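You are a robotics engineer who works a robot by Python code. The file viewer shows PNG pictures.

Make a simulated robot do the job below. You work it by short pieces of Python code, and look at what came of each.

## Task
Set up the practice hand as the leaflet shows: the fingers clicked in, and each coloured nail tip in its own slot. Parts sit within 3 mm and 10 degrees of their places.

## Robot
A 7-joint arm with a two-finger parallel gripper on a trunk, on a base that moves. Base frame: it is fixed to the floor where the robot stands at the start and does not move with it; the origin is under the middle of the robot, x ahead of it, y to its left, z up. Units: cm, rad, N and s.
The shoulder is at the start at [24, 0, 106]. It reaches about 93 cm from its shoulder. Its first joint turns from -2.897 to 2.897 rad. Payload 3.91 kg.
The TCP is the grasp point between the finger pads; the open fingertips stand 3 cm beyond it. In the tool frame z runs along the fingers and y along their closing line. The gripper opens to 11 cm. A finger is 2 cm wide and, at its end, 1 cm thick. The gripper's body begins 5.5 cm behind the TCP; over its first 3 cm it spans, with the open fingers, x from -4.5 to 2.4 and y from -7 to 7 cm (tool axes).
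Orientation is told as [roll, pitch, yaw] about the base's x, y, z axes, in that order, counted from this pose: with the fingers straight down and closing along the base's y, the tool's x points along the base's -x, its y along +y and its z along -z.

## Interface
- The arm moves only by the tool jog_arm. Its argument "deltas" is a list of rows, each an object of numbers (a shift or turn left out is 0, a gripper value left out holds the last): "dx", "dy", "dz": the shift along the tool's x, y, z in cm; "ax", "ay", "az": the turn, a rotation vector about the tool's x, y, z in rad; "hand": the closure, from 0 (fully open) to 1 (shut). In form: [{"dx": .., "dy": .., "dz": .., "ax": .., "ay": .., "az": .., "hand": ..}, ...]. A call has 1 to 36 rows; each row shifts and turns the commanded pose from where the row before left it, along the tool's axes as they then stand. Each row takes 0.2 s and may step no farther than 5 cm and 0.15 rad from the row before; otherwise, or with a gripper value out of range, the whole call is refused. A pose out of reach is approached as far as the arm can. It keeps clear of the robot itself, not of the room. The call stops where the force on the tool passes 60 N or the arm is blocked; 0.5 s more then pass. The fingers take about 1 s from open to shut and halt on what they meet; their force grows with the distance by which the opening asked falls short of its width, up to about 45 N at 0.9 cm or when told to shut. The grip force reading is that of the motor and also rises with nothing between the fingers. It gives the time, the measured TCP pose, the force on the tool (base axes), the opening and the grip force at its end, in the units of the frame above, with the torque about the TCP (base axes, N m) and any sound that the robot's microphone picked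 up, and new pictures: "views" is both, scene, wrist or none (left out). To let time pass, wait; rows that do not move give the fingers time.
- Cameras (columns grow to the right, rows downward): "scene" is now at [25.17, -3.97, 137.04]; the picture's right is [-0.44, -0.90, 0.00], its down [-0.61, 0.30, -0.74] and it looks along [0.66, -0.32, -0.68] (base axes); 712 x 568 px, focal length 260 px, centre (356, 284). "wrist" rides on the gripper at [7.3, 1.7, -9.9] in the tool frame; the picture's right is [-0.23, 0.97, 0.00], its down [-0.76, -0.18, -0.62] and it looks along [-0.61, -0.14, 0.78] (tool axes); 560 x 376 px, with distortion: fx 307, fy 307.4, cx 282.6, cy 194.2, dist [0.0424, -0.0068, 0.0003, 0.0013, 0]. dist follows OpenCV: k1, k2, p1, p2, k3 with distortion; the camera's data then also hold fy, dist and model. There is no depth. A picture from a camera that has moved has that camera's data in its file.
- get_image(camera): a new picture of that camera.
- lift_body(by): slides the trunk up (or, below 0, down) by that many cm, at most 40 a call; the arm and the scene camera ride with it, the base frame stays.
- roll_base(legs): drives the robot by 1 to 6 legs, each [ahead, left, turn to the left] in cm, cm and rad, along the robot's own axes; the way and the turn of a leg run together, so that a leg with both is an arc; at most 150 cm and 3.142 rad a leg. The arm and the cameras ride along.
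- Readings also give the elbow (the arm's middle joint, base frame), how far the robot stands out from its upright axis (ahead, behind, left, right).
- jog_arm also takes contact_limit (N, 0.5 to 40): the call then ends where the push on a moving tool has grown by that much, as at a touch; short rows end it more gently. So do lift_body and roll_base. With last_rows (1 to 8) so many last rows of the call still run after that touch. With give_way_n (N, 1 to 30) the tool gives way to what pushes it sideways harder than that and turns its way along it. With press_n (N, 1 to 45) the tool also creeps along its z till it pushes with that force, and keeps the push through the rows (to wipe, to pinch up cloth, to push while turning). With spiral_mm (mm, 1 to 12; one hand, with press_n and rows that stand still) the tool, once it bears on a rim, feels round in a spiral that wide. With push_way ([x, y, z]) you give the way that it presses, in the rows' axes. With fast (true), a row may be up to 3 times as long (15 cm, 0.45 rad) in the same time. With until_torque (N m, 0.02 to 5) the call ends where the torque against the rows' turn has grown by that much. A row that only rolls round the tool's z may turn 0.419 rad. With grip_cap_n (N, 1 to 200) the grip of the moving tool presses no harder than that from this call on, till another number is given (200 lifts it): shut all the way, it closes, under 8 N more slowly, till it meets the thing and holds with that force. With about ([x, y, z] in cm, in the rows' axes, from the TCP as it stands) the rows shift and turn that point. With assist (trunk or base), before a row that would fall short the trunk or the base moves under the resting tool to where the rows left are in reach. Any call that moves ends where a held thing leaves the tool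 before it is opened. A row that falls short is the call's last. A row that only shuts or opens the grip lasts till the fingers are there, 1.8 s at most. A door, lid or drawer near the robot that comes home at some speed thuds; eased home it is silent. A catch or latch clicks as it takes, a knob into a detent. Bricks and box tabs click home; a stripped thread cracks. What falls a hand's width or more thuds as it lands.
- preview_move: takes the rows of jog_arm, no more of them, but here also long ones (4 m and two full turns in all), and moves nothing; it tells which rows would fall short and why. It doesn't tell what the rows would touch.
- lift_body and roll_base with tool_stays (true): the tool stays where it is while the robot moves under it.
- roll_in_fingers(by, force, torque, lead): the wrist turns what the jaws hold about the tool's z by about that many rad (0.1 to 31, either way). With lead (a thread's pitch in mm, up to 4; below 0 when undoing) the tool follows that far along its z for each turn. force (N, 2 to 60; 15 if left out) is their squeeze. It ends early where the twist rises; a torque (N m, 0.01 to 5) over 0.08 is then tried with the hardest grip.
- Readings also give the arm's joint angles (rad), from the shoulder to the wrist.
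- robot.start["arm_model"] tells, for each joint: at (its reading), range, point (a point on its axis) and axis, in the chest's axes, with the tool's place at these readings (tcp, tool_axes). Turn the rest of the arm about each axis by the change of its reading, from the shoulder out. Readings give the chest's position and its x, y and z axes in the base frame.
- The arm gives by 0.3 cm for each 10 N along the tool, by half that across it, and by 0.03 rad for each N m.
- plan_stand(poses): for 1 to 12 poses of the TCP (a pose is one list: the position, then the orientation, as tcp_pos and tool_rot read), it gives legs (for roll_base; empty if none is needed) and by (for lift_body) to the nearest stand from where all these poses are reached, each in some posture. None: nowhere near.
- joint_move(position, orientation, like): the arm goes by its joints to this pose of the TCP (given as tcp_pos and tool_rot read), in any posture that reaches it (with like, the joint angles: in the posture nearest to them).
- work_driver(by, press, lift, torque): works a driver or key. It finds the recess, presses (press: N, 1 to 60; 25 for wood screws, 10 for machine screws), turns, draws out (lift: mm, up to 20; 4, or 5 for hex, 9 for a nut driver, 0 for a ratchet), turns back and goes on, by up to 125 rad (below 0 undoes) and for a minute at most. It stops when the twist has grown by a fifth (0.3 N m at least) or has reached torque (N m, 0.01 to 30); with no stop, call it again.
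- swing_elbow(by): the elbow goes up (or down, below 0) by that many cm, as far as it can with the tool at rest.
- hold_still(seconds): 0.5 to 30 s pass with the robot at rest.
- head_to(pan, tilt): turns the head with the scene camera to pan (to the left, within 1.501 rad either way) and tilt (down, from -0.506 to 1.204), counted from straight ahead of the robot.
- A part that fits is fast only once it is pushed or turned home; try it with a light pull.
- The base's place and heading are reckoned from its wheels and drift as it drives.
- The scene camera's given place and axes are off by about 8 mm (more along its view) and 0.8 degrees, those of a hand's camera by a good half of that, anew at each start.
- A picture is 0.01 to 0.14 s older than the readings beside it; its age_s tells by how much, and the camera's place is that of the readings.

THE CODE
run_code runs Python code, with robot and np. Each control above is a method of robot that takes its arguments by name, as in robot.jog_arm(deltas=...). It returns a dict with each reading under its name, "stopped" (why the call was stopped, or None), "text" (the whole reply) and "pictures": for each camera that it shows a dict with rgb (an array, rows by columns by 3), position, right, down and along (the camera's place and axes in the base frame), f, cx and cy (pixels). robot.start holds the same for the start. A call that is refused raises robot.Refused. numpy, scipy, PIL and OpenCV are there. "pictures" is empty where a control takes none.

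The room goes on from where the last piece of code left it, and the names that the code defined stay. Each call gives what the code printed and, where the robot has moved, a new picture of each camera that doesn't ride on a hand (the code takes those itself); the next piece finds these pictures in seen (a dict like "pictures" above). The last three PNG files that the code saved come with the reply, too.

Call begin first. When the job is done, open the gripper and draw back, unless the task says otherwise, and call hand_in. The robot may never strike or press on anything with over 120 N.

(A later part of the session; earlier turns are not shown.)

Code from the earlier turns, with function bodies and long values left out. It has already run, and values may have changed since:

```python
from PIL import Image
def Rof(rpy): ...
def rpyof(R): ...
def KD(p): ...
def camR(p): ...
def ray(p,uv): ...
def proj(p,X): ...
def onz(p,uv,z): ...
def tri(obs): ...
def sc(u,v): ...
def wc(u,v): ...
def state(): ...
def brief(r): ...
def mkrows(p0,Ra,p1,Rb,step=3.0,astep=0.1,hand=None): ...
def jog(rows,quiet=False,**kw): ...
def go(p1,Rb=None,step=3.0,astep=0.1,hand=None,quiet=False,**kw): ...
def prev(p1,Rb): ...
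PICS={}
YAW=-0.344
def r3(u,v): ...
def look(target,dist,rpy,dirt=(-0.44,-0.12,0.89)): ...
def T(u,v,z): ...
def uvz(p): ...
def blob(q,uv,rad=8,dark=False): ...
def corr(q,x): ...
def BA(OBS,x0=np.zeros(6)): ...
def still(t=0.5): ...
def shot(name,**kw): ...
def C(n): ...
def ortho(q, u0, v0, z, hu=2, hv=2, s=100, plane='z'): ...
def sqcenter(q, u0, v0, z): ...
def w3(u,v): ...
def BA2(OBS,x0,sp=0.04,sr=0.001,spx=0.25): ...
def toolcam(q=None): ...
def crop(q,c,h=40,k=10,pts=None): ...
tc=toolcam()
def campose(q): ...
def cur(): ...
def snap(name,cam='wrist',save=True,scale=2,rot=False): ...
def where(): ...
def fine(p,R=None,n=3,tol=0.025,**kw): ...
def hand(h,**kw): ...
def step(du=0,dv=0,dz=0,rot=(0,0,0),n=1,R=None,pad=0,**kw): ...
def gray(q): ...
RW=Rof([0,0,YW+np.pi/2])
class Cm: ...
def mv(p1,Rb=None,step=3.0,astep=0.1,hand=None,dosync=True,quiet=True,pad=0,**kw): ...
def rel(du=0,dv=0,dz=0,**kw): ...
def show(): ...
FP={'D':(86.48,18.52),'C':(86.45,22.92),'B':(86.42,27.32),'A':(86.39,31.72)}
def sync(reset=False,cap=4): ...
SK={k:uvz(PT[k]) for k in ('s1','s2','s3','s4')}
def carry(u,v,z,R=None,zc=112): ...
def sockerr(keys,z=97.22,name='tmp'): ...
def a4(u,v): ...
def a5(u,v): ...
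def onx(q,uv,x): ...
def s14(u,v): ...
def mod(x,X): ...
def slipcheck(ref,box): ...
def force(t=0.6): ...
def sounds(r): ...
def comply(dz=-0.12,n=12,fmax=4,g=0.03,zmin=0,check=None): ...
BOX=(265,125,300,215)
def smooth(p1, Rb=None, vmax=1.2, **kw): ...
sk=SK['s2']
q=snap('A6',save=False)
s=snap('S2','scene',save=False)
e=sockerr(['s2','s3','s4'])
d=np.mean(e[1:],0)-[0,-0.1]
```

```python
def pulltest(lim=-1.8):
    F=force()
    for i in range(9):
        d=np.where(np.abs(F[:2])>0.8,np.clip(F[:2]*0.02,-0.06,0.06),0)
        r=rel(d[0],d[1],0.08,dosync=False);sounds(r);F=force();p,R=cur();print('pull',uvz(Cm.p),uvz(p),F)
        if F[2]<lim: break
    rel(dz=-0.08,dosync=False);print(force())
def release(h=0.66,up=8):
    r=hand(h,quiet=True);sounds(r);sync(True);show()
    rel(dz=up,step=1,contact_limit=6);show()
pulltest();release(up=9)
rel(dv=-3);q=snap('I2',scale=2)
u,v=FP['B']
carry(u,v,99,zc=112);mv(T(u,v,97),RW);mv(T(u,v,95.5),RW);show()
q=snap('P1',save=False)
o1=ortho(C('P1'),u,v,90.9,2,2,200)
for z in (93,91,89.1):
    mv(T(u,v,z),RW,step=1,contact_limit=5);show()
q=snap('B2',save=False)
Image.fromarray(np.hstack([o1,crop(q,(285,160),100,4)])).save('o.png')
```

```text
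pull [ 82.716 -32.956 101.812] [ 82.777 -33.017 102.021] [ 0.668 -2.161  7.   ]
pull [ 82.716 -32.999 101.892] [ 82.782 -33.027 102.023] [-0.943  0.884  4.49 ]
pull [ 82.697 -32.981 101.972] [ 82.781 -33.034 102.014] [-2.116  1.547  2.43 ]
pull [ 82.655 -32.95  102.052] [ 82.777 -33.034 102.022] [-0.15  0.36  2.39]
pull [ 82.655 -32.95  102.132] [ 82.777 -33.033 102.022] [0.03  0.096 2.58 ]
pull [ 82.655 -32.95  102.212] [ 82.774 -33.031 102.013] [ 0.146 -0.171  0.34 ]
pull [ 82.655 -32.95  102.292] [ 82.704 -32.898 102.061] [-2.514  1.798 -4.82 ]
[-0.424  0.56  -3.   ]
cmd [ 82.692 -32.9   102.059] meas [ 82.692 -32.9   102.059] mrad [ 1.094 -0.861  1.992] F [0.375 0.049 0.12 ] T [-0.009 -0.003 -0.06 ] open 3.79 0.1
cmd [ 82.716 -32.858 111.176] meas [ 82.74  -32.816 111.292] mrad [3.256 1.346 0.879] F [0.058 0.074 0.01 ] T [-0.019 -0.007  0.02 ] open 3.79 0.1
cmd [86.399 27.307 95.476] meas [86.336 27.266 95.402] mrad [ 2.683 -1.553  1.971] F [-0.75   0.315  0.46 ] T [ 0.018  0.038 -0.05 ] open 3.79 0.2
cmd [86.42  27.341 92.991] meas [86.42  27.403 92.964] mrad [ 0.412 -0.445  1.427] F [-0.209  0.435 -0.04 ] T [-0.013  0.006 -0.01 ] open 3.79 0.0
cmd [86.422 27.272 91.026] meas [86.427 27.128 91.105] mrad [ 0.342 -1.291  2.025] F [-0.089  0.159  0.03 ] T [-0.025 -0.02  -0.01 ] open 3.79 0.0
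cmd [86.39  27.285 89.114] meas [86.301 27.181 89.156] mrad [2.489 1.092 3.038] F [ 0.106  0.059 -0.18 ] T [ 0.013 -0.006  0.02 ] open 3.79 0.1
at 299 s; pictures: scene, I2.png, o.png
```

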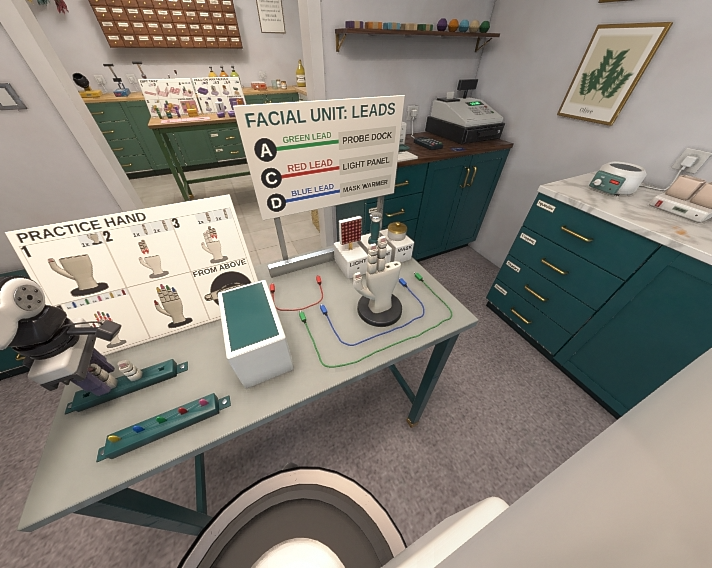

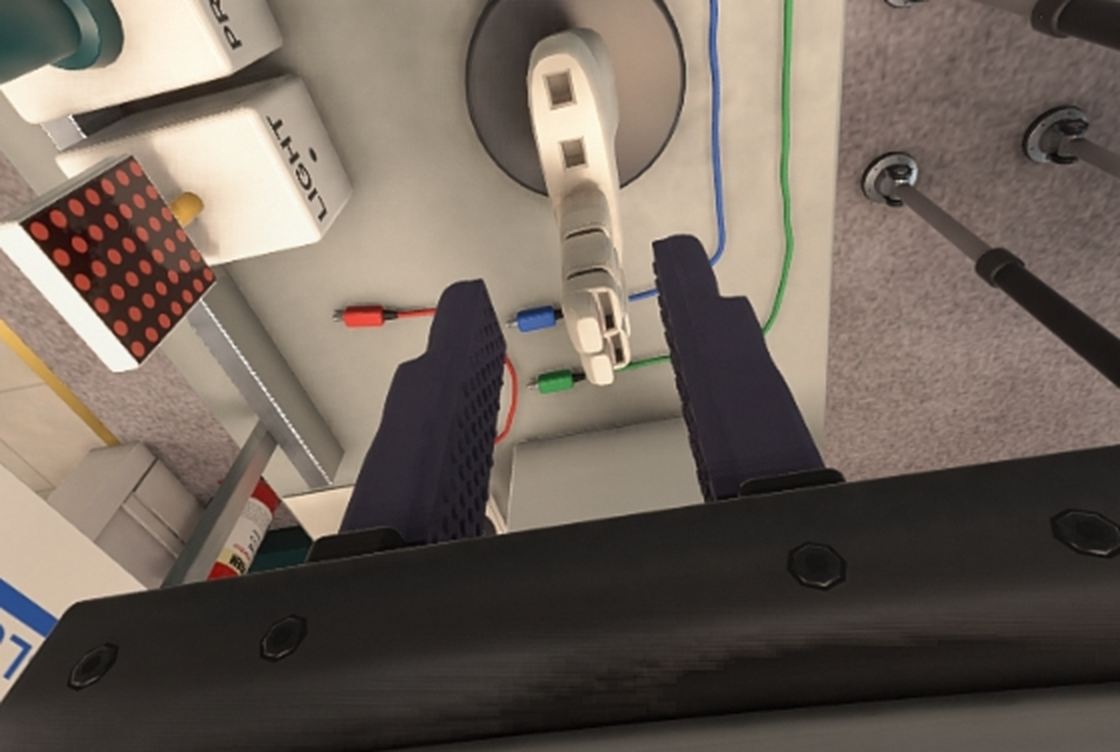

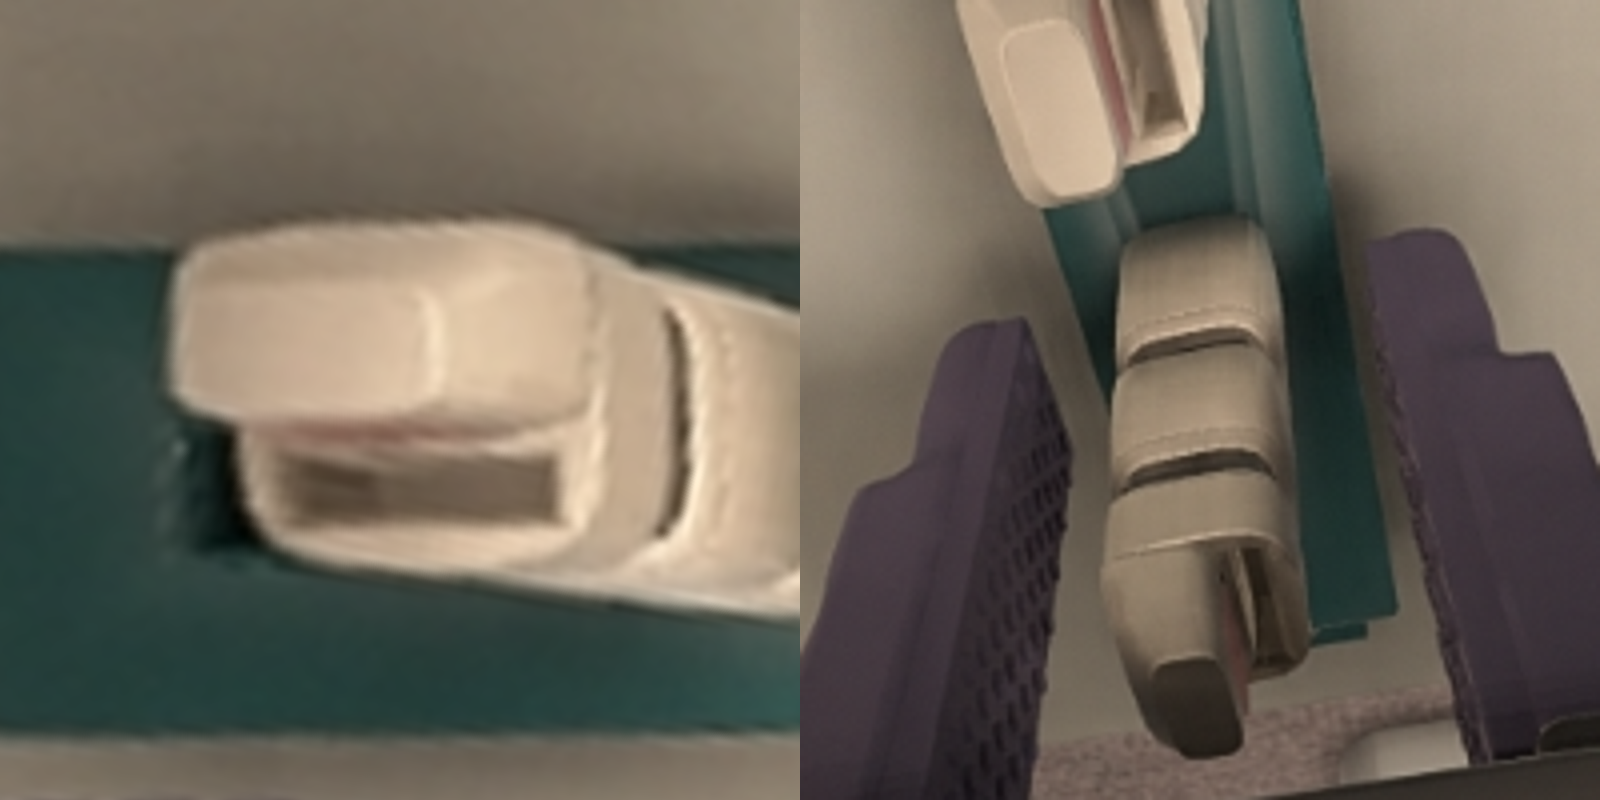

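```python
rel(0.05,0.14,0,step=0.1,dosync=False);still()
r=jog([dict(hand=1.0),{},{},{}],grip_cap_n=20,quiet=True);still();show()
q=snap('B3',save=False)
rel(dz=2,step=0.4,contact_limit=10);show();slipcheck('B3',BOX)
smooth(T(u,v,100),RW,1.0);show();slipcheck('B3',BOX)
q=snap('B4',save=False)
smooth(T(u,v,114.5),RW,1.0);show();slipcheck('B4',BOX)
sk=SK['s3']
for (a,b) in [(85,7),(84,-14),(sk[0],sk[1]-0.4)]:
    smooth(T(a,b,114.5),RW,1.0);show()
    if slipcheck('B4',BOX)>1: break
q=snap('B5',save=False)
Image.fromarray(np.hstack([crop(PICS['B4'],(285,160),100,4),crop(q,(285,160),100,4)])).save('o.png')
```

```text
cmd [86.44  27.425 89.114] meas [86.464 27.427 89.154] mrad [3.306 0.272 3.512] F [-0.165 -0.133  0.31 ] T [ 0.009  0.035 -0.03 ] open 1.73 17.3
cmd [86.437 27.419 91.101] meas [86.428 27.402 91.061] mrad [ 1.212 -1.082  1.722] F [ 0.443  0.127 -0.19 ] T [-0.028 -0.01   0.01 ] open 1.73 17.5
slip px 0 0 0.96
cmd [86.427 27.333 99.988] meas [86.449 27.374 99.951] mrad [ 1.448 -0.007  1.815] F [ 0.344  0.197 -0.12 ] T [0.002 0.054 0.01 ] open 1.73 17.1
slip px 0 0 0.95
cmd [ 86.428  27.293 114.502] meas [ 86.451  27.212 114.508] mrad [ 2.395 -0.346  1.645] F [ 0.075 -0.122 -0.41 ] T [ 0.013 -0.006  0.01 ] open 1.73 17.5
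slip px 0 0 0.99
cmd [ 84.999   7.028 114.507] meas [ 84.997   7.113 114.528] mrad [1.169 0.073 1.485] F [-0.381 -0.062 -0.07 ] T [ 0.026 -0.012 -0.03 ] open 1.73 16.5
slip px 0 0 0.98
cmd [ 84.033 -13.979 114.539] meas [ 84.133 -13.917 114.656] mrad [ 2.258  0.126 -0.252] F [-0.367 -0.014 -0.09 ] T [-0.006 -0.013  0.04 ] open 1.73 17.3
slip px 0 0 0.95
cmd [ 82.784 -35.807 114.511] meas [ 82.743 -35.789 114.543] mrad [2.21  1.742 2.887] F [-0.525 -0.167 -0.43 ] T [-0.006 -0.013  0.01 ] open 1.73 16.7
slip px 0 0 0.94
at 334 s; pictures: scene, o.png
```

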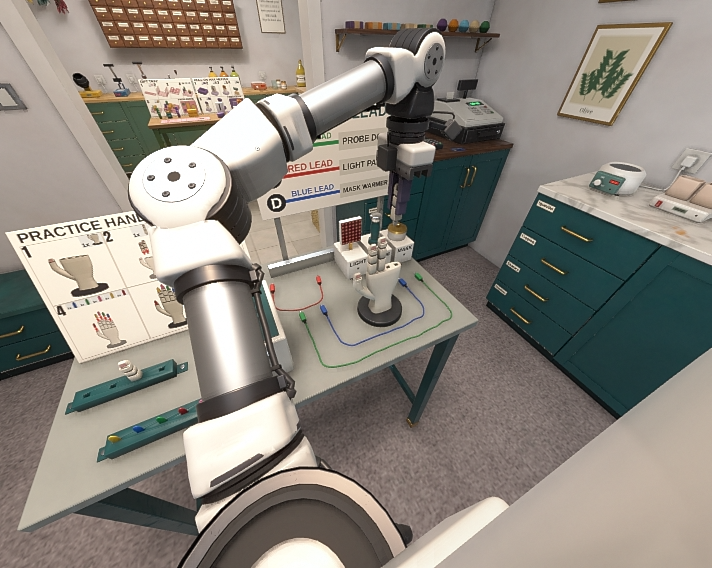

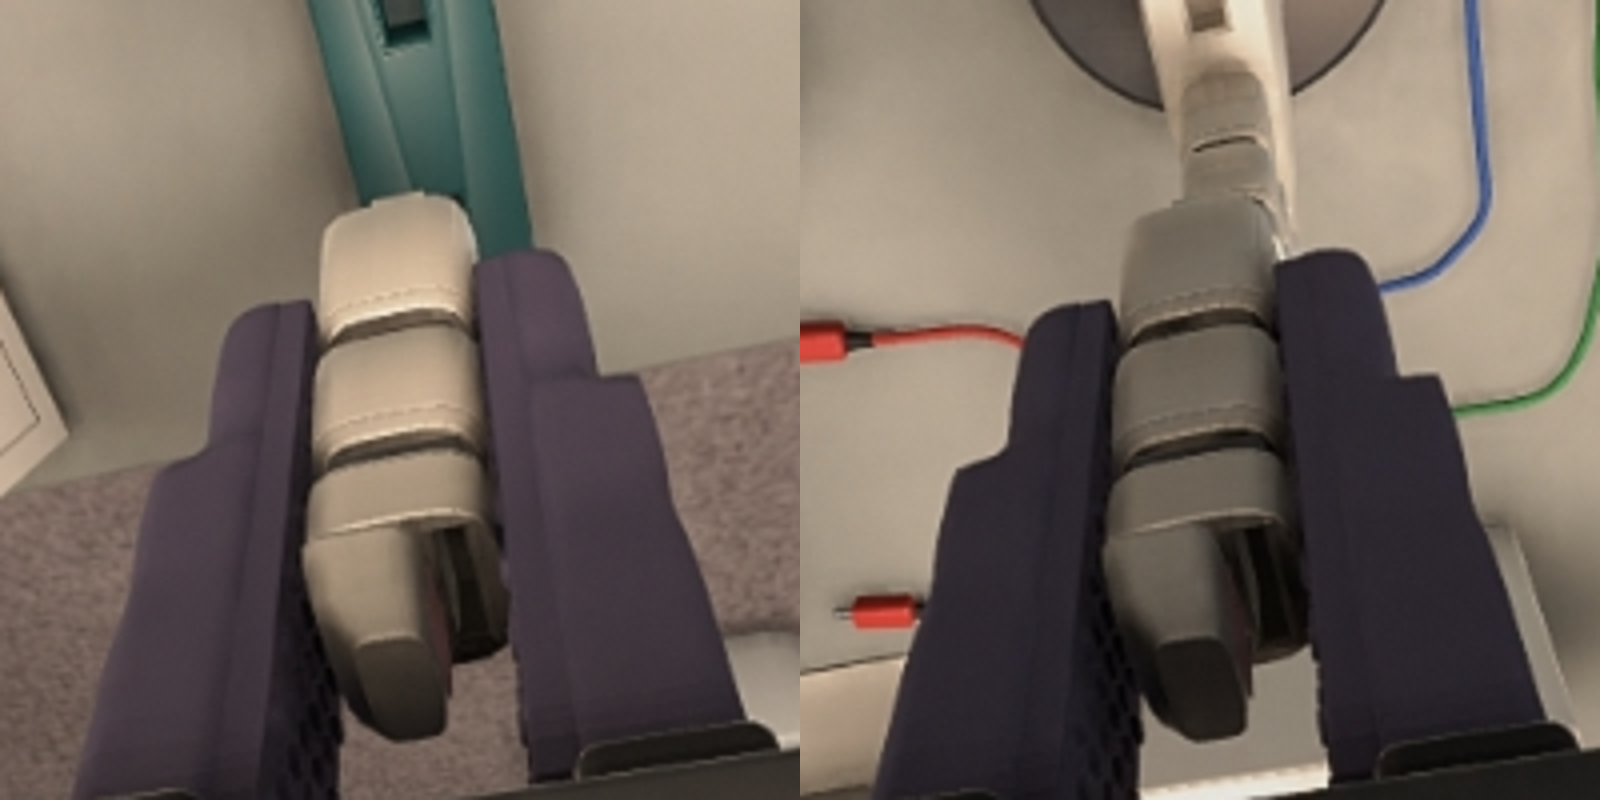

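```python
for c in [(422,191),(371,202)]: print(onz(tc,(185+(c[0]+.5)/4-.5,60+(c[1]+.5)/4-.5),5.75))
smooth(T(sk[0],sk[1]-0.3,108),RW,0.8,contact_limit=4);show();sockerr(['s3','s4'])
smooth(T(sk[0]-0.05,sk[1]-0.1,104.5),RW,0.6,contact_limit=4);show();e=sockerr(['s3','s4']);slipcheck('B4',BOX)
d=e[1]-[0,-0.08]
rel(d[0]*0.8,d[1]*0.8,-0.8,step=0.2,dosync=False,contact_limit=3);still();show();e=sockerr(['s3','s4']);d=e[1]-[0,-0.08]
rel(d[0]*0.7,d[1]*0.7,-0.3,step=0.15,dosync=False,contact_limit=3);still();show();e=sockerr(['s3','s4'])
q=snap('B6',save=False);s=snap('S2','scene',save=False)
Image.fromarray(np.hstack([crop(q,(283,90),50,8),crop(s,proj(s,T(82.8,-35,99))[0],25,16)])).save('o.png')
```

```text
[0.557 0.33  5.75 ]
[ 0.562 -0.371  5.75 ]
cmd [ 82.835 -35.724 108.027] meas [ 82.947 -35.76  108.109] mrad [ 2.27  -1.271  2.382] F [ 0.136  0.123 -0.05 ] T [-0.016  0.015  0.   ] open 1.73 17.0
s3 seen [ 82.85  -35.354] 0.87 first socket - tcp [-0.096  0.407]
s4 seen [ 82.843 -37.677] 0.87 first socket - tcp [-0.108  0.377]
cmd [ 82.73  -35.531 104.503] meas [ 82.675 -35.586 104.513] mrad [ 2.938 -1.171  2.079] F [0.07  0.248 0.11 ] T [ 0.022 -0.003  0.02 ] open 1.73 17.2
s3 seen [ 82.806 -35.408] 1.67 first socket - tcp [0.13  0.179]
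s4 seen [ 82.693 -37.698] 0.87 first socket - tcp [0.014 0.182]
slip px 0 0 0.93
cmd [ 82.741 -35.322 103.703] meas [ 82.712 -35.438 103.751] mrad [1.604 0.394 3.162] F [-0.011 -0.206 -0.55 ] T [-0.013  0.006  0.02 ] open 1.73 17.2
s3 seen [ 82.797 -35.409] 1.69 first socket - tcp [0.086 0.029]
s4 seen [ 82.759 -37.724] 0.87 first socket - tcp [0.043 0.007]
cmd [ 82.771 -35.26  103.403] meas [ 82.707 -35.302 103.46 ] mrad [ 2.561 -0.753  1.975] F [-0.276 -0.269 -0.43 ] T [ 0.013 -0.038  0.01 ] open 1.73 16.8
s3 seen [ 82.801 -35.395] 1.65 first socket - tcp [ 0.094 -0.094]
s4 seen [ 82.749 -37.656] 0.88 first socket - tcp [ 0.038 -0.061]
at 345 s; pictures: scene, o.png
```

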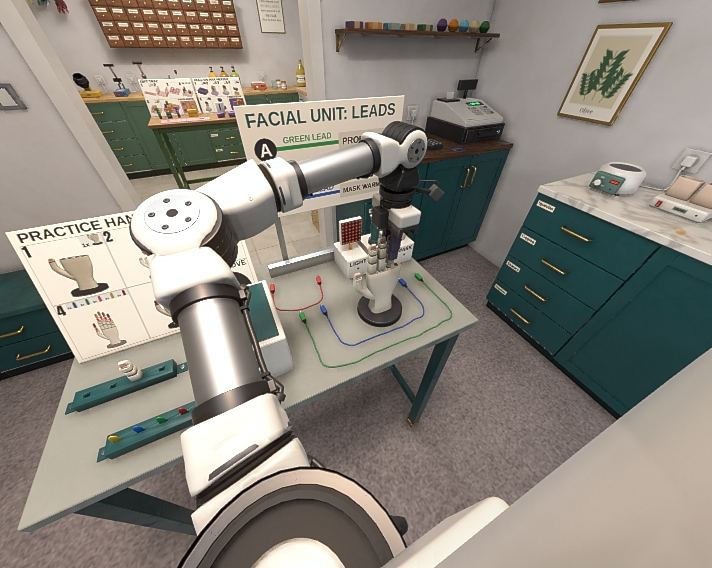

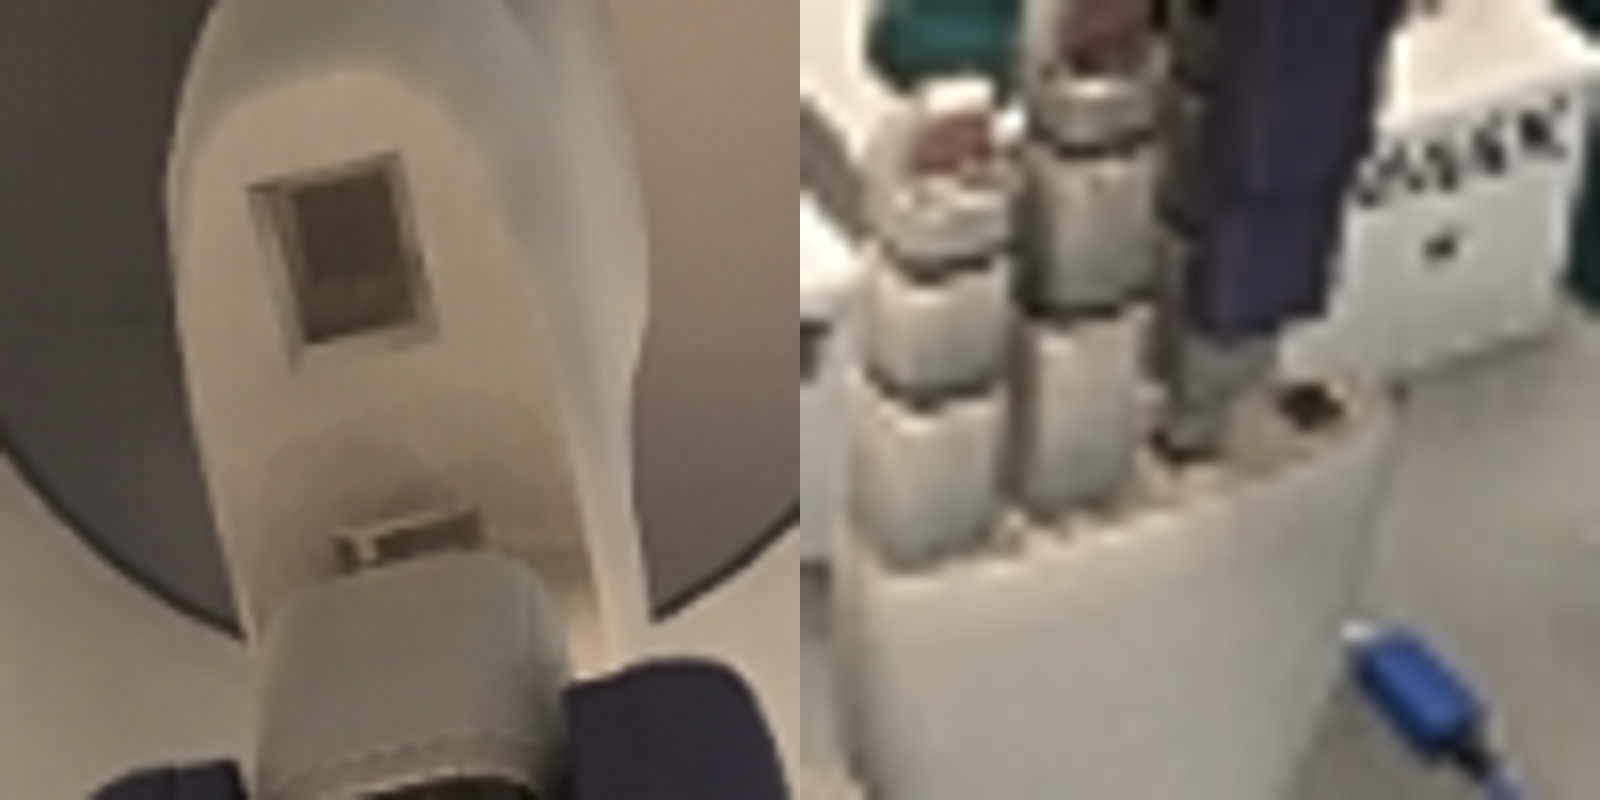

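```python
rel(0.02,0.02,-0.1,dosync=False)
comply(n=18,fmax=5,check=lambda: slipcheck('B4',BOX)>1,zmin=101.3)
```

```text
cmd [ 82.791 -35.24  103.183] meas [ 82.751 -35.356 103.186] F [-0.044 -0.292 -0.33 ] open 1.73
slip px 0 0 0.92
cmd [ 82.791 -35.24  103.063] meas [ 82.657 -35.353 103.083] F [-0.326  0.17  -0.54 ] open 1.73
slip px 0 0 0.92
cmd [ 82.791 -35.24  102.943] meas [ 82.657 -35.353 103.083] F [ 0.012 -0.091 -0.13 ] open 1.73
slip px 0 0 0.92
cmd [ 82.791 -35.24  102.823] meas [ 82.759 -35.398 102.893] F [-0.566  1.284  1.39 ] open 1.73
slip px 0 0 0.92
cmd [ 82.774 -35.202 102.703] meas [ 82.821 -35.36  102.801] F [-0.397  0.516 -0.09 ] open 1.73
slip px 0 0 0.92
cmd [ 82.774 -35.186 102.583] meas [ 82.856 -35.221 102.71 ] F [ 0.152  0.139 -0.02 ] open 1.73
slip px 0 0 0.92
cmd [ 82.774 -35.186 102.463] meas [ 82.786 -35.306 102.501] F [-0.034  0.094 -0.14 ] open 1.73
slip px 0 0 0.92
cmd [ 82.774 -35.186 102.343] meas [ 82.83  -35.245 102.429] F [ 0.054 -0.002  0.08 ] open 1.73
slip px 0 0 0.92
cmd [ 82.774 -35.186 102.223] meas [ 82.814 -35.404 102.201] F [-0.033 -0.086 -0.12 ] open 1.73
slip px 0 0 0.92
cmd [ 82.774 -35.186 102.103] meas [ 82.865 -35.33  102.167] F [-2.015  1.296  0.77 ] open 1.73
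slip px 0 0 0.92
cmd [ 82.714 -35.148 101.983] meas [ 82.693 -35.42  102.039] F [-0.732  0.056 -0.1  ] open 1.73
slip px 0 0 0.92
  >> heard: snap
cmd [ 82.692 -35.148 101.863] meas [ 82.779 -35.348 101.886] F [ 1.606  1.478 -0.93 ] open 1.73
slip px 0 0 0.92
cmd [ 82.74  -35.103 101.743] meas [ 82.772 -35.339 101.889] F [1.106 0.354 2.2  ] open 1.73
slip px 0 0 0.92
cmd [ 82.773 -35.103 101.623] meas [ 82.775 -35.342 101.887] F [1.486 0.15  4.99 ] open 1.73
slip px 0 0 0.92
cmd [ 82.818 -35.103 101.503] meas [ 82.741 -35.203 101.883] F [ 0.751 -1.622  6.66 ] open 1.73
at 361 s; pictures: scene
```

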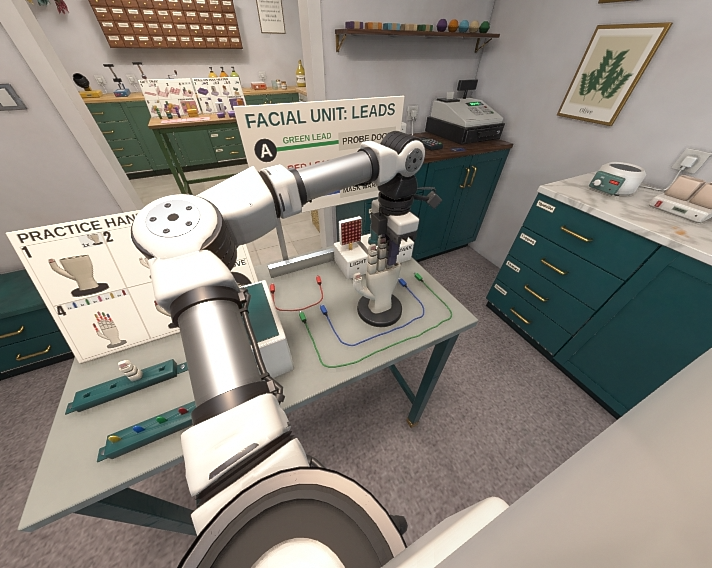

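```python
pulltest(-1.3);release(up=10)
u,v=FP['C']
carry(u,v,99,zc=112);mv(T(u,v,96),RW);mv(T(u,v,94),RW);show()
q=snap('P1',save=False)
o1=ortho(C('P1'),u,v,89.0,2,2,200)
for z in (92,90.5,89.0):
    mv(T(u,v+0.08,z),RW,step=1,contact_limit=5);show()
q=snap('C2_',save=False)
Image.fromarray(np.hstack([o1,crop(q,(285,160),100,4)])).save('o.png')
```

```text
pull [ 82.818 -35.146 101.583] [ 82.743 -35.202 101.888] [-1.724 -0.405  6.28 ]
pull [ 82.783 -35.146 101.663] [ 82.735 -35.204 101.884] [0.612 0.071 4.74 ]
pull [ 82.783 -35.146 101.743] [ 82.741 -35.2   101.883] [ 0.844 -0.101  4.44 ]
pull [ 82.8   -35.146 101.823] [ 82.75  -35.211 101.888] [-1.618  1.194  2.41 ]
pull [ 82.768 -35.122 101.903] [ 82.749 -35.211 101.888] [-2.098  1.734  2.5  ]
pull [ 82.726 -35.088 101.983] [ 82.743 -35.204 101.883] [-0.362  0.508 -0.03 ]
pull [ 82.726 -35.088 102.063] [ 82.752 -35.199 101.884] [-1.209 -2.08  -2.61 ]
[-0.875 -0.611 -2.88 ]
cmd [ 82.882 -35.262 102.115] meas [ 82.882 -35.262 102.115] mrad [-0.739 -0.312  1.473] F [-0.346  0.046  0.39 ] T [ 0.    0.   -0.02] open 3.74 0.0
cmd [ 82.79  -35.231 112.081] meas [ 82.699 -35.2   112.047] mrad [-0.214  1.129  1.389] F [-0.268 -0.202  0.21 ] T [0.041 0.004 0.   ] open 3.74 0.1
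cmd [86.454 22.891 93.994] meas [86.468 22.805 93.975] mrad [0.769 0.455 1.185] F [-0.309 -0.175 -0.5  ] T [-0.001  0.032  0.01 ] open 3.74 0.1
cmd [86.424 22.967 91.956] meas [86.346 22.868 91.823] mrad [0.507 0.198 2.017] F [-0.299  0.095  0.11 ] T [-0.013  0.006  0.01 ] open 3.74 0.1
cmd [86.449 23.025 90.516] meas [86.447 23.098 90.564] mrad [ 0.526 -0.136  0.507] F [-0.135  0.079 -0.06 ] T [-0.025 -0.02  -0.01 ] open 3.74 0.0
cmd [86.512 22.973 88.992] meas [86.697 22.893 88.968] mrad [-0.466 -0.661  1.382] F [-0.442  0.107 -0.37 ] T [-0.004  0.041 -0.03 ] open 3.74 0.1
at 389 s; pictures: scene, o.png
```

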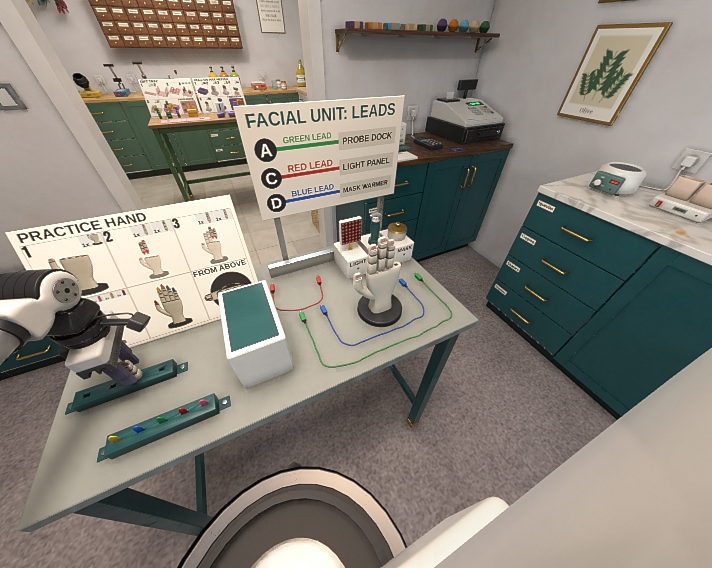

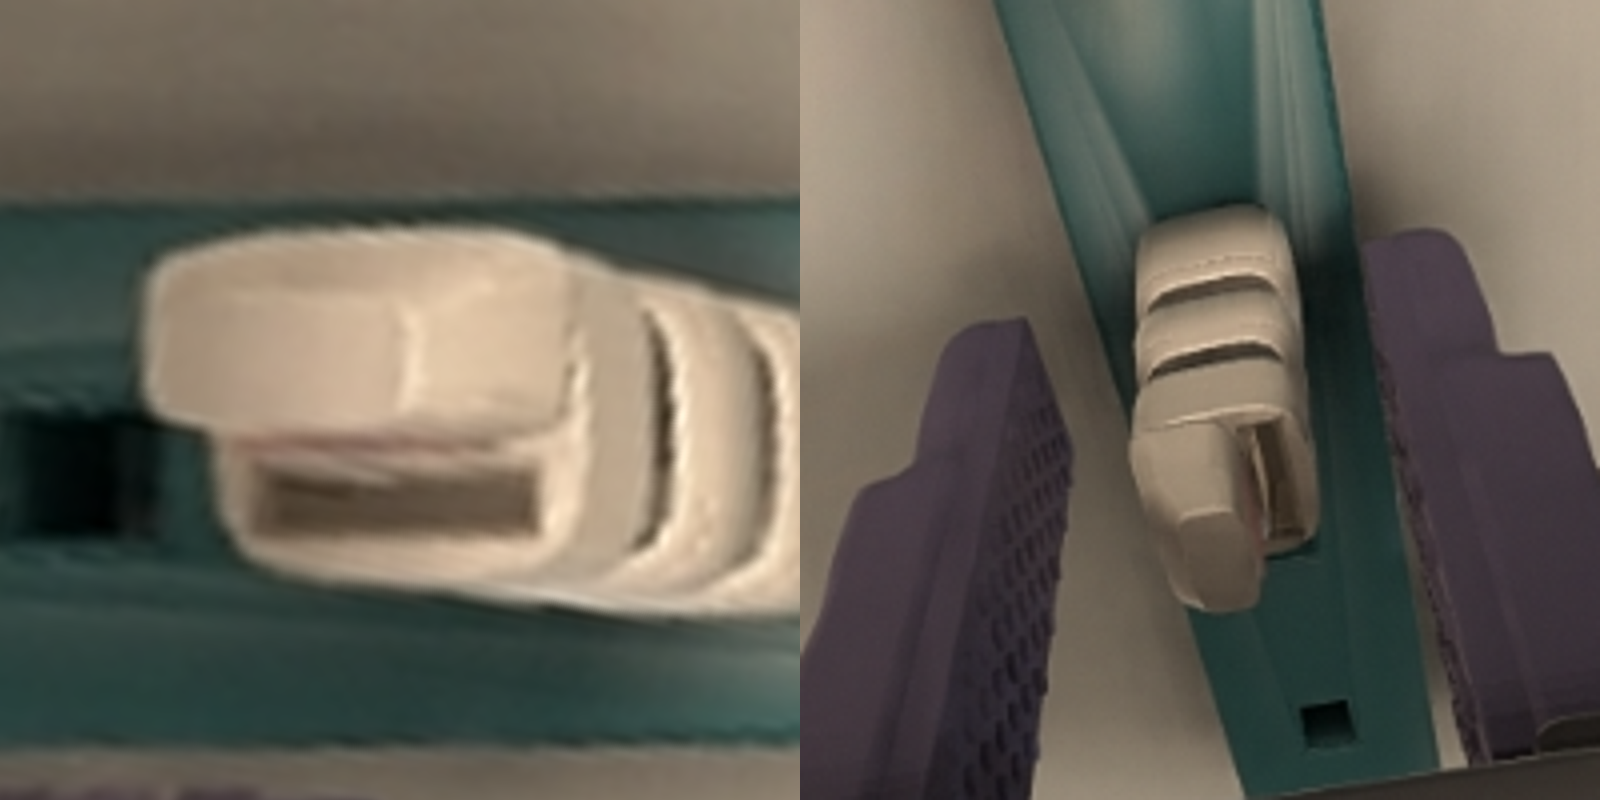

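```python
rel(-0.17,0.03,0,step=0.1,dosync=False);still()
r=jog([dict(hand=1.0),{},{},{}],grip_cap_n=20,quiet=True);still();show()
q=snap('C3_',save=False);BOXC=(268,120,298,190)
rel(dz=2,step=0.4,contact_limit=10);show();slipcheck('C3_',BOXC)
smooth(T(u,v,100),RW,1.0);show();slipcheck('C3_',BOXC)
q=snap('C4_',save=False)
smooth(T(u,v,114.5),RW,1.0);show();slipcheck('C4_',BOXC)
sk=SK['s4']
for (a,b) in [(85,3),(84,-17),(sk[0],sk[1]-0.4)]:
    smooth(T(a,b,114.5),RW,1.0);show()
    if slipcheck('C4_',BOXC)>1: break
q=snap('C5_',save=False)
Image.fromarray(np.hstack([crop(PICS['C4_'],(285,160),100,4),crop(q,(285,160),100,4)])).save('o.png')
```

```text
cmd [86.342 23.003 88.992] meas [86.332 22.944 88.923] mrad [ 0.413 -0.052 -5.98 ] F [-0.081 -0.188 -0.21 ] T [-0.013  0.006  0.   ] open 1.67 17.0
cmd [86.396 23.002 91.008] meas [86.558 22.999 91.057] mrad [ 0.967 -0.154 -5.792] F [-0.203  0.033 -0.15 ] T [ 0.01  -0.028  0.02 ] open 1.67 16.6
slip px 0 0 0.98
cmd [ 86.452  22.923 100.023] meas [ 86.457  22.933 100.091] mrad [ 0.581  1.702 -5.974] F [-0.126 -0.003 -0.05 ] T [0.   0.   0.01] open 1.67 16.8
slip px 0 0 0.96
cmd [ 86.425  22.942 114.483] meas [ 86.351  23.008 114.431] mrad [-1.489 -0.963 -7.096] F [-0.062  0.084 -0.31 ] T [ 0.    0.   -0.02] open 1.67 16.7
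slip px 0 0 0.99
cmd [ 85.026   3.005 114.478] meas [ 85.106   3.019 114.413] mrad [-0.886  0.578 -6.902] F [0.458 0.175 0.09 ] T [-0.012 -0.026 -0.02 ] open 1.67 16.7
slip px 0 0 0.98
cmd [ 83.986 -17.058 114.493] meas [ 83.943 -17.232 114.473] mrad [-0.928 -0.023 -6.92 ] F [ 0.154  0.045 -0.5  ] T [0. 0. 0.] open 1.67 16.5
slip px 0 0 0.96
cmd [ 82.764 -38.095 114.508] meas [ 82.65  -38.065 114.532] mrad [-1.161 -0.528 -7.39 ] F [ 0.295  0.095 -0.05 ] T [ 0.034  0.023 -0.01 ] open 1.67 17.5
slip px 0 0 0.94
at 423 s; pictures: scene, o.png
```

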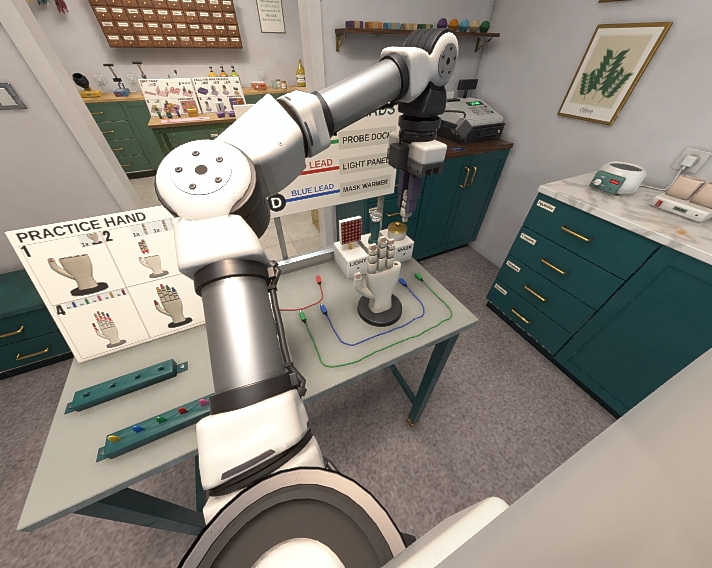

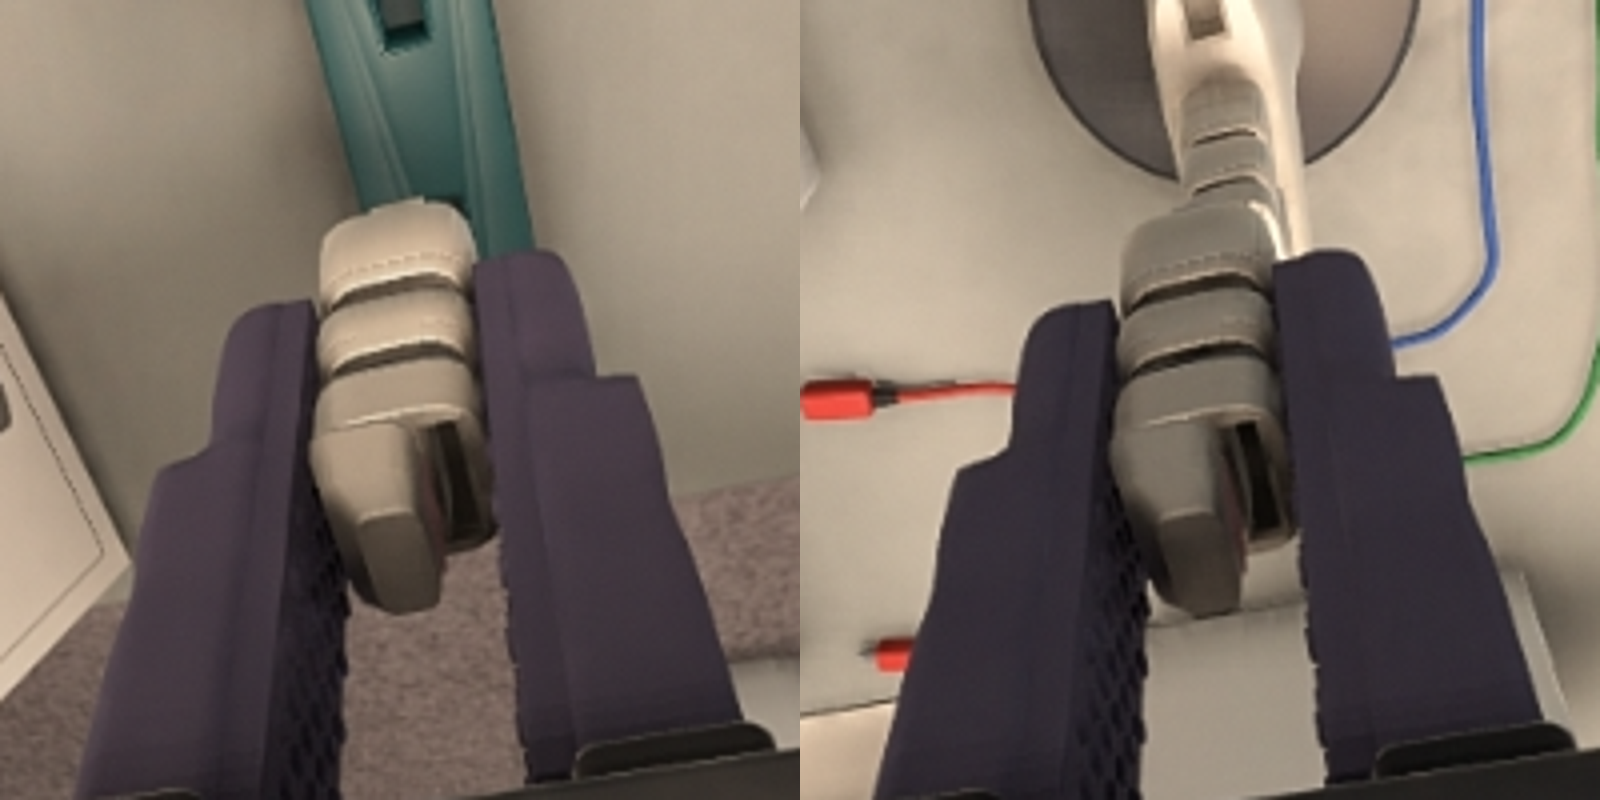

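```python
for c in [(423,197),(370,209)]: print(onz(tc,(185+(c[0]+.5)/4-.5,60+(c[1]+.5)/4-.5),5.6))
smooth(T(sk[0],sk[1]-0.2,108.5),RW,0.8,contact_limit=4);show();e=sockerr(['s4'])
rel(e[0][0]*0.7,(e[0][1]+0.08)*0.7,-1,step=0.3,dosync=False);still();show();e=sockerr(['s4'])
rel(e[0][0]*0.7,(e[0][1]+0.08)*0.7,-0.6,step=0.3,dosync=False);still();show();e=sockerr(['s4'])
rel(e[0][0]*0.5,(e[0][1]+0.08)*0.5,-3.6,step=0.4,dosync=False,contact_limit=3);still();show();slipcheck('C4_',BOXC)
q=snap('C6_',save=False);s=snap('S2','scene',save=False)
Image.fromarray(np.hstack([crop(q,(283,90),50,8),crop(s,proj(s,T(82.8,-36,99))[0],25,16)])).save('o.png')
```

```text
[0.536 0.336 5.6  ]
[ 0.533 -0.39   5.6  ]
cmd [ 82.772 -37.948 108.491] meas [ 82.683 -38.074 108.464] mrad [-0.782  0.331 -6.531] F [-0.31   0.271  0.04 ] T [ 0.006  0.013 -0.01 ] open 1.67 16.4
s4 seen [ 82.846 -37.658] 0.89 first socket - tcp [0.163 0.416]
cmd [ 82.886 -37.601 107.491] meas [ 82.836 -37.622 107.487] mrad [-0.174  1.001 -5.035] F [-0.289  0.066 -0.09 ] T [ 0.003 -0.009  0.02 ] open 1.67 16.9
s4 seen [ 82.736 -37.705] 0.87 first socket - tcp [-0.1   -0.083]
cmd [ 82.817 -37.603 106.891] meas [ 82.825 -37.674 106.734] mrad [-0.601  0.744 -5.279] F [-0.125 -0.363 -0.1  ] T [ 0.02  -0.056 -0.01 ] open 1.67 16.5
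s4 seen [ 82.795 -37.725] 0.85 first socket - tcp [-0.03 -0.05]
cmd [ 82.802 -37.588 103.291] meas [ 82.809 -37.535 103.384] mrad [ 0.29  -0.848 -4.379] F [ 0.295 -0.054 -0.25 ] T [-0.032 -0.001  0.01 ] open 1.67 17.2
slip px 0 0 0.93
at 433 s; pictures: scene, o.png
```

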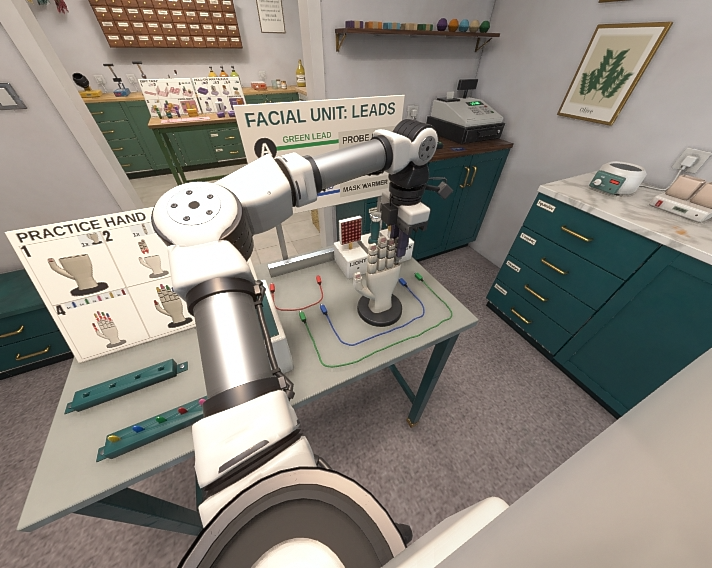

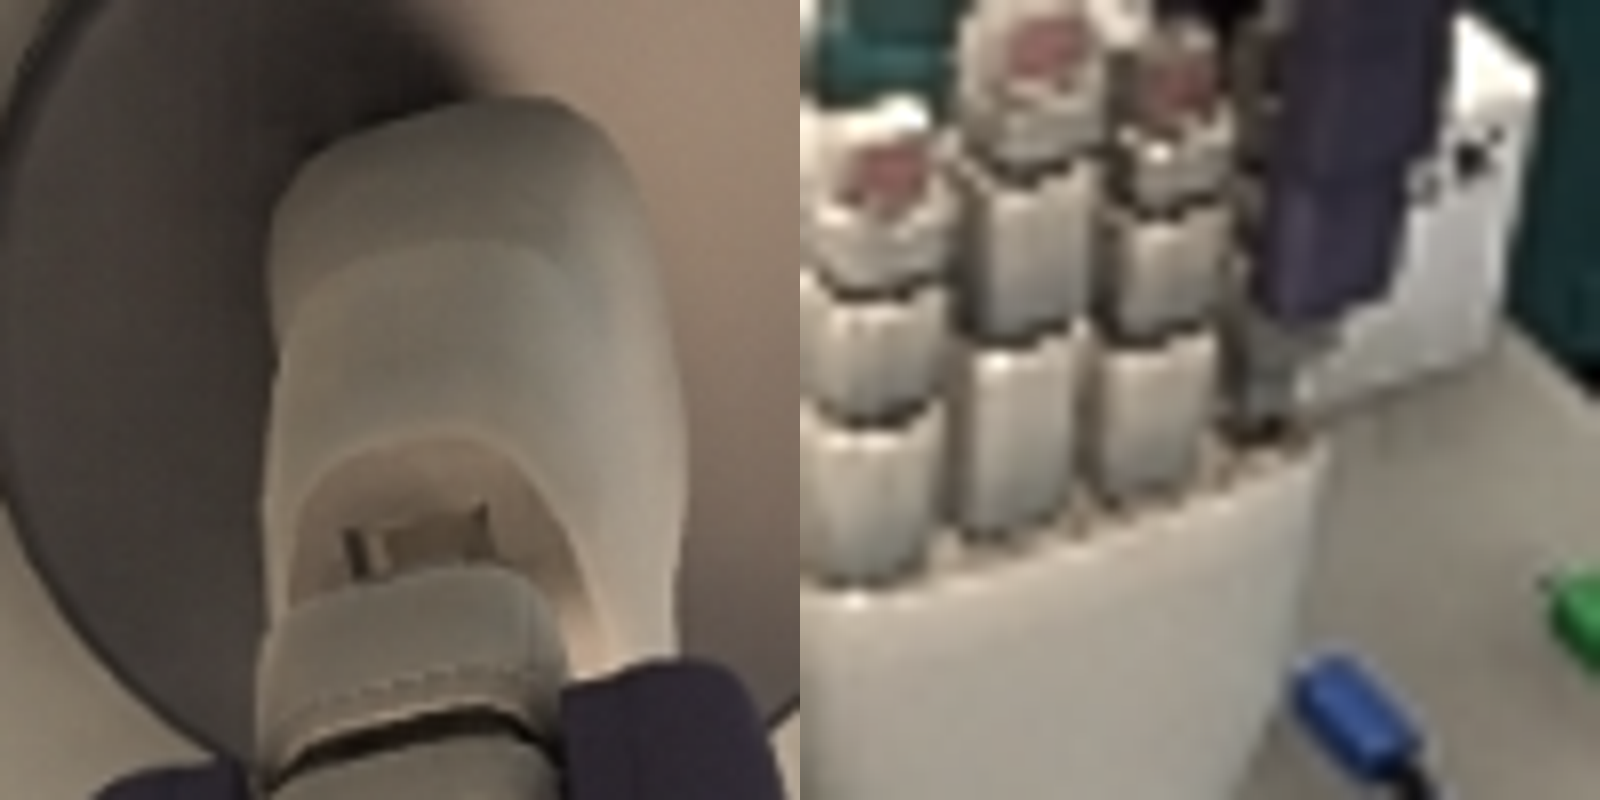

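```python
rel(0,-0.04,-0.1,dosync=False)
comply(n=18,fmax=5,check=lambda: slipcheck('C4_',BOXC)>2,zmin=101.1)
```

```text
cmd [ 82.802 -37.611 103.071] meas [ 82.761 -37.678 103.161] F [ 0.099 -0.305 -0.05 ] open 1.67
slip px 0 0 0.93
cmd [ 82.802 -37.611 102.951] meas [ 82.797 -37.812 103.041] F [ 0.57   0.098 -0.21 ] open 1.67
slip px 0 0 0.93
cmd [ 82.819 -37.611 102.831] meas [ 82.764 -37.576 102.735] F [0.129 0.025 0.19 ] open 1.67
slip px 0 0 0.93
cmd [ 82.819 -37.611 102.711] meas [ 82.78  -37.623 102.744] F [-0.408  1.256  1.12 ] open 1.67
slip px 0 0 0.93
cmd [ 82.819 -37.573 102.591] meas [ 82.79  -37.64  102.646] F [-0.635 -0.302 -0.03 ] open 1.67
slip px 0 0 0.93
cmd [ 82.8   -37.573 102.471] meas [ 82.745 -37.472 102.497] F [-0.549  0.08  -0.18 ] open 1.67
slip px 0 0 0.92
cmd [ 82.783 -37.573 102.351] meas [ 82.797 -37.649 102.481] F [-0.297 -0.    -0.34 ] open 1.67
slip px 0 0 0.93
cmd [ 82.783 -37.573 102.231] meas [ 82.841 -37.608 102.32 ] F [ 0.404  0.74  -0.13 ] open 1.67
slip px 0 0 0.93
cmd [ 82.783 -37.551 102.111] meas [ 82.835 -37.68  102.069] F [-0.025  0.278  0.13 ] open 1.67
slip px 0 0 0.93
cmd [ 82.783 -37.551 101.991] meas [ 82.86  -37.643 102.039] F [-1.428  1.05   0.86 ] open 1.67
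slip px 0 0 0.92
cmd [ 82.74  -37.519 101.871] meas [ 82.762 -37.561 101.873] F [ 0.077 -0.036  0.18 ] open 1.67
slip px 0 0 0.93
cmd [ 82.74  -37.519 101.751] meas [ 82.866 -37.568 101.744] F [-0.05  -0.156  0.11 ] open 1.67
slip px 0 0 0.92
  >> heard: snap
cmd [ 82.74  -37.519 101.631] meas [ 82.84  -37.54  101.706] F [-0.586  0.895  1.66 ] open 1.67
slip px 0 0 0.92
cmd [ 82.723 -37.493 101.511] meas [ 82.834 -37.536 101.699] F [-0.025  0.426  4.46 ] open 1.67
slip px 0 0 0.92
cmd [ 82.723 -37.493 101.391] meas [ 82.665 -37.569 101.75 ] F [ 3.69  -1.525  6.57 ] open 1.7
at 450 s; pictures: scene
```

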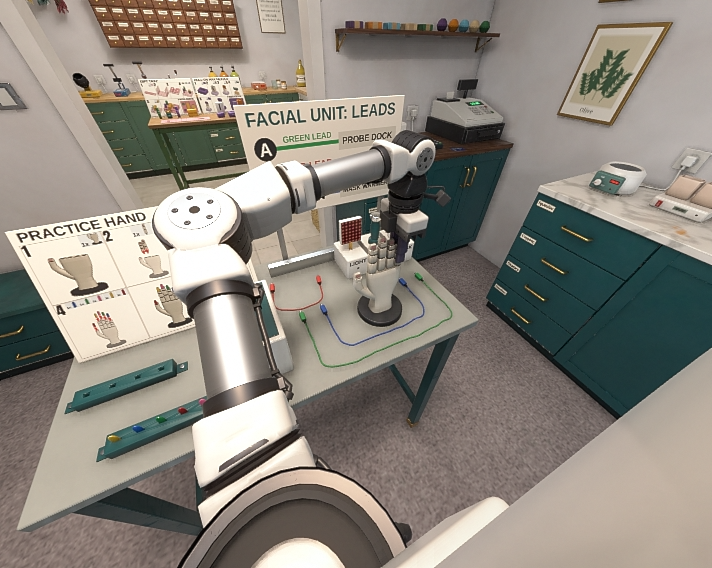

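```python
pulltest(-1.3);release(up=10)
hand(0,quiet=True)
mv(T(82.3,-35.5,111.5),RW);shot('N1',scale=3)
mv(T(82,-33.5,111.5),Rof([0,0,YAW+0.8]));shot('N2',scale=3)
mv(T(82.5,-32,111),Rof([0,0,YAW+0.1]));shot('N3',scale=3)
```

```text
pull [ 82.783 -37.522 101.471] [ 82.671 -37.571 101.746] [0.7  0.24 6.  ]
pull [ 82.783 -37.522 101.551] [ 82.68  -37.564 101.747] [ 0.02  -1.746  4.28 ]
pull [ 82.783 -37.557 101.631] [ 82.776 -37.659 101.749] [-0.304 -1.968  4.04 ]
pull [ 82.783 -37.596 101.711] [ 82.875 -37.658 101.6  ] [-2.297  1.609  2.23 ]
pull [ 82.737 -37.564 101.791] [ 82.875 -37.665 101.601] [-2.647  1.962 -0.13 ]
pull [ 82.684 -37.525 101.871] [ 82.864 -37.669 101.601] [ 0.219  2.649 -4.26 ]
[ 0.291  2.834 -2.31 ]
cmd [ 82.864 -37.69  101.652] meas [ 82.864 -37.69  101.652] mrad [-1.099 -0.155 -2.873] F [-0.018  0.376  0.69 ] T [-0.01   0.028 -0.01 ] open 3.78 0.0
cmd [ 82.759 -37.588 111.788] meas [ 82.654 -37.485 111.923] mrad [ 0.076 -1.555 -3.489] F [-0.156  0.05   0.24 ] T [-0.013  0.006 -0.01 ] open 3.78 0.0
at 473 s; pictures: scene, N1.png, N2.png, N3.png
```

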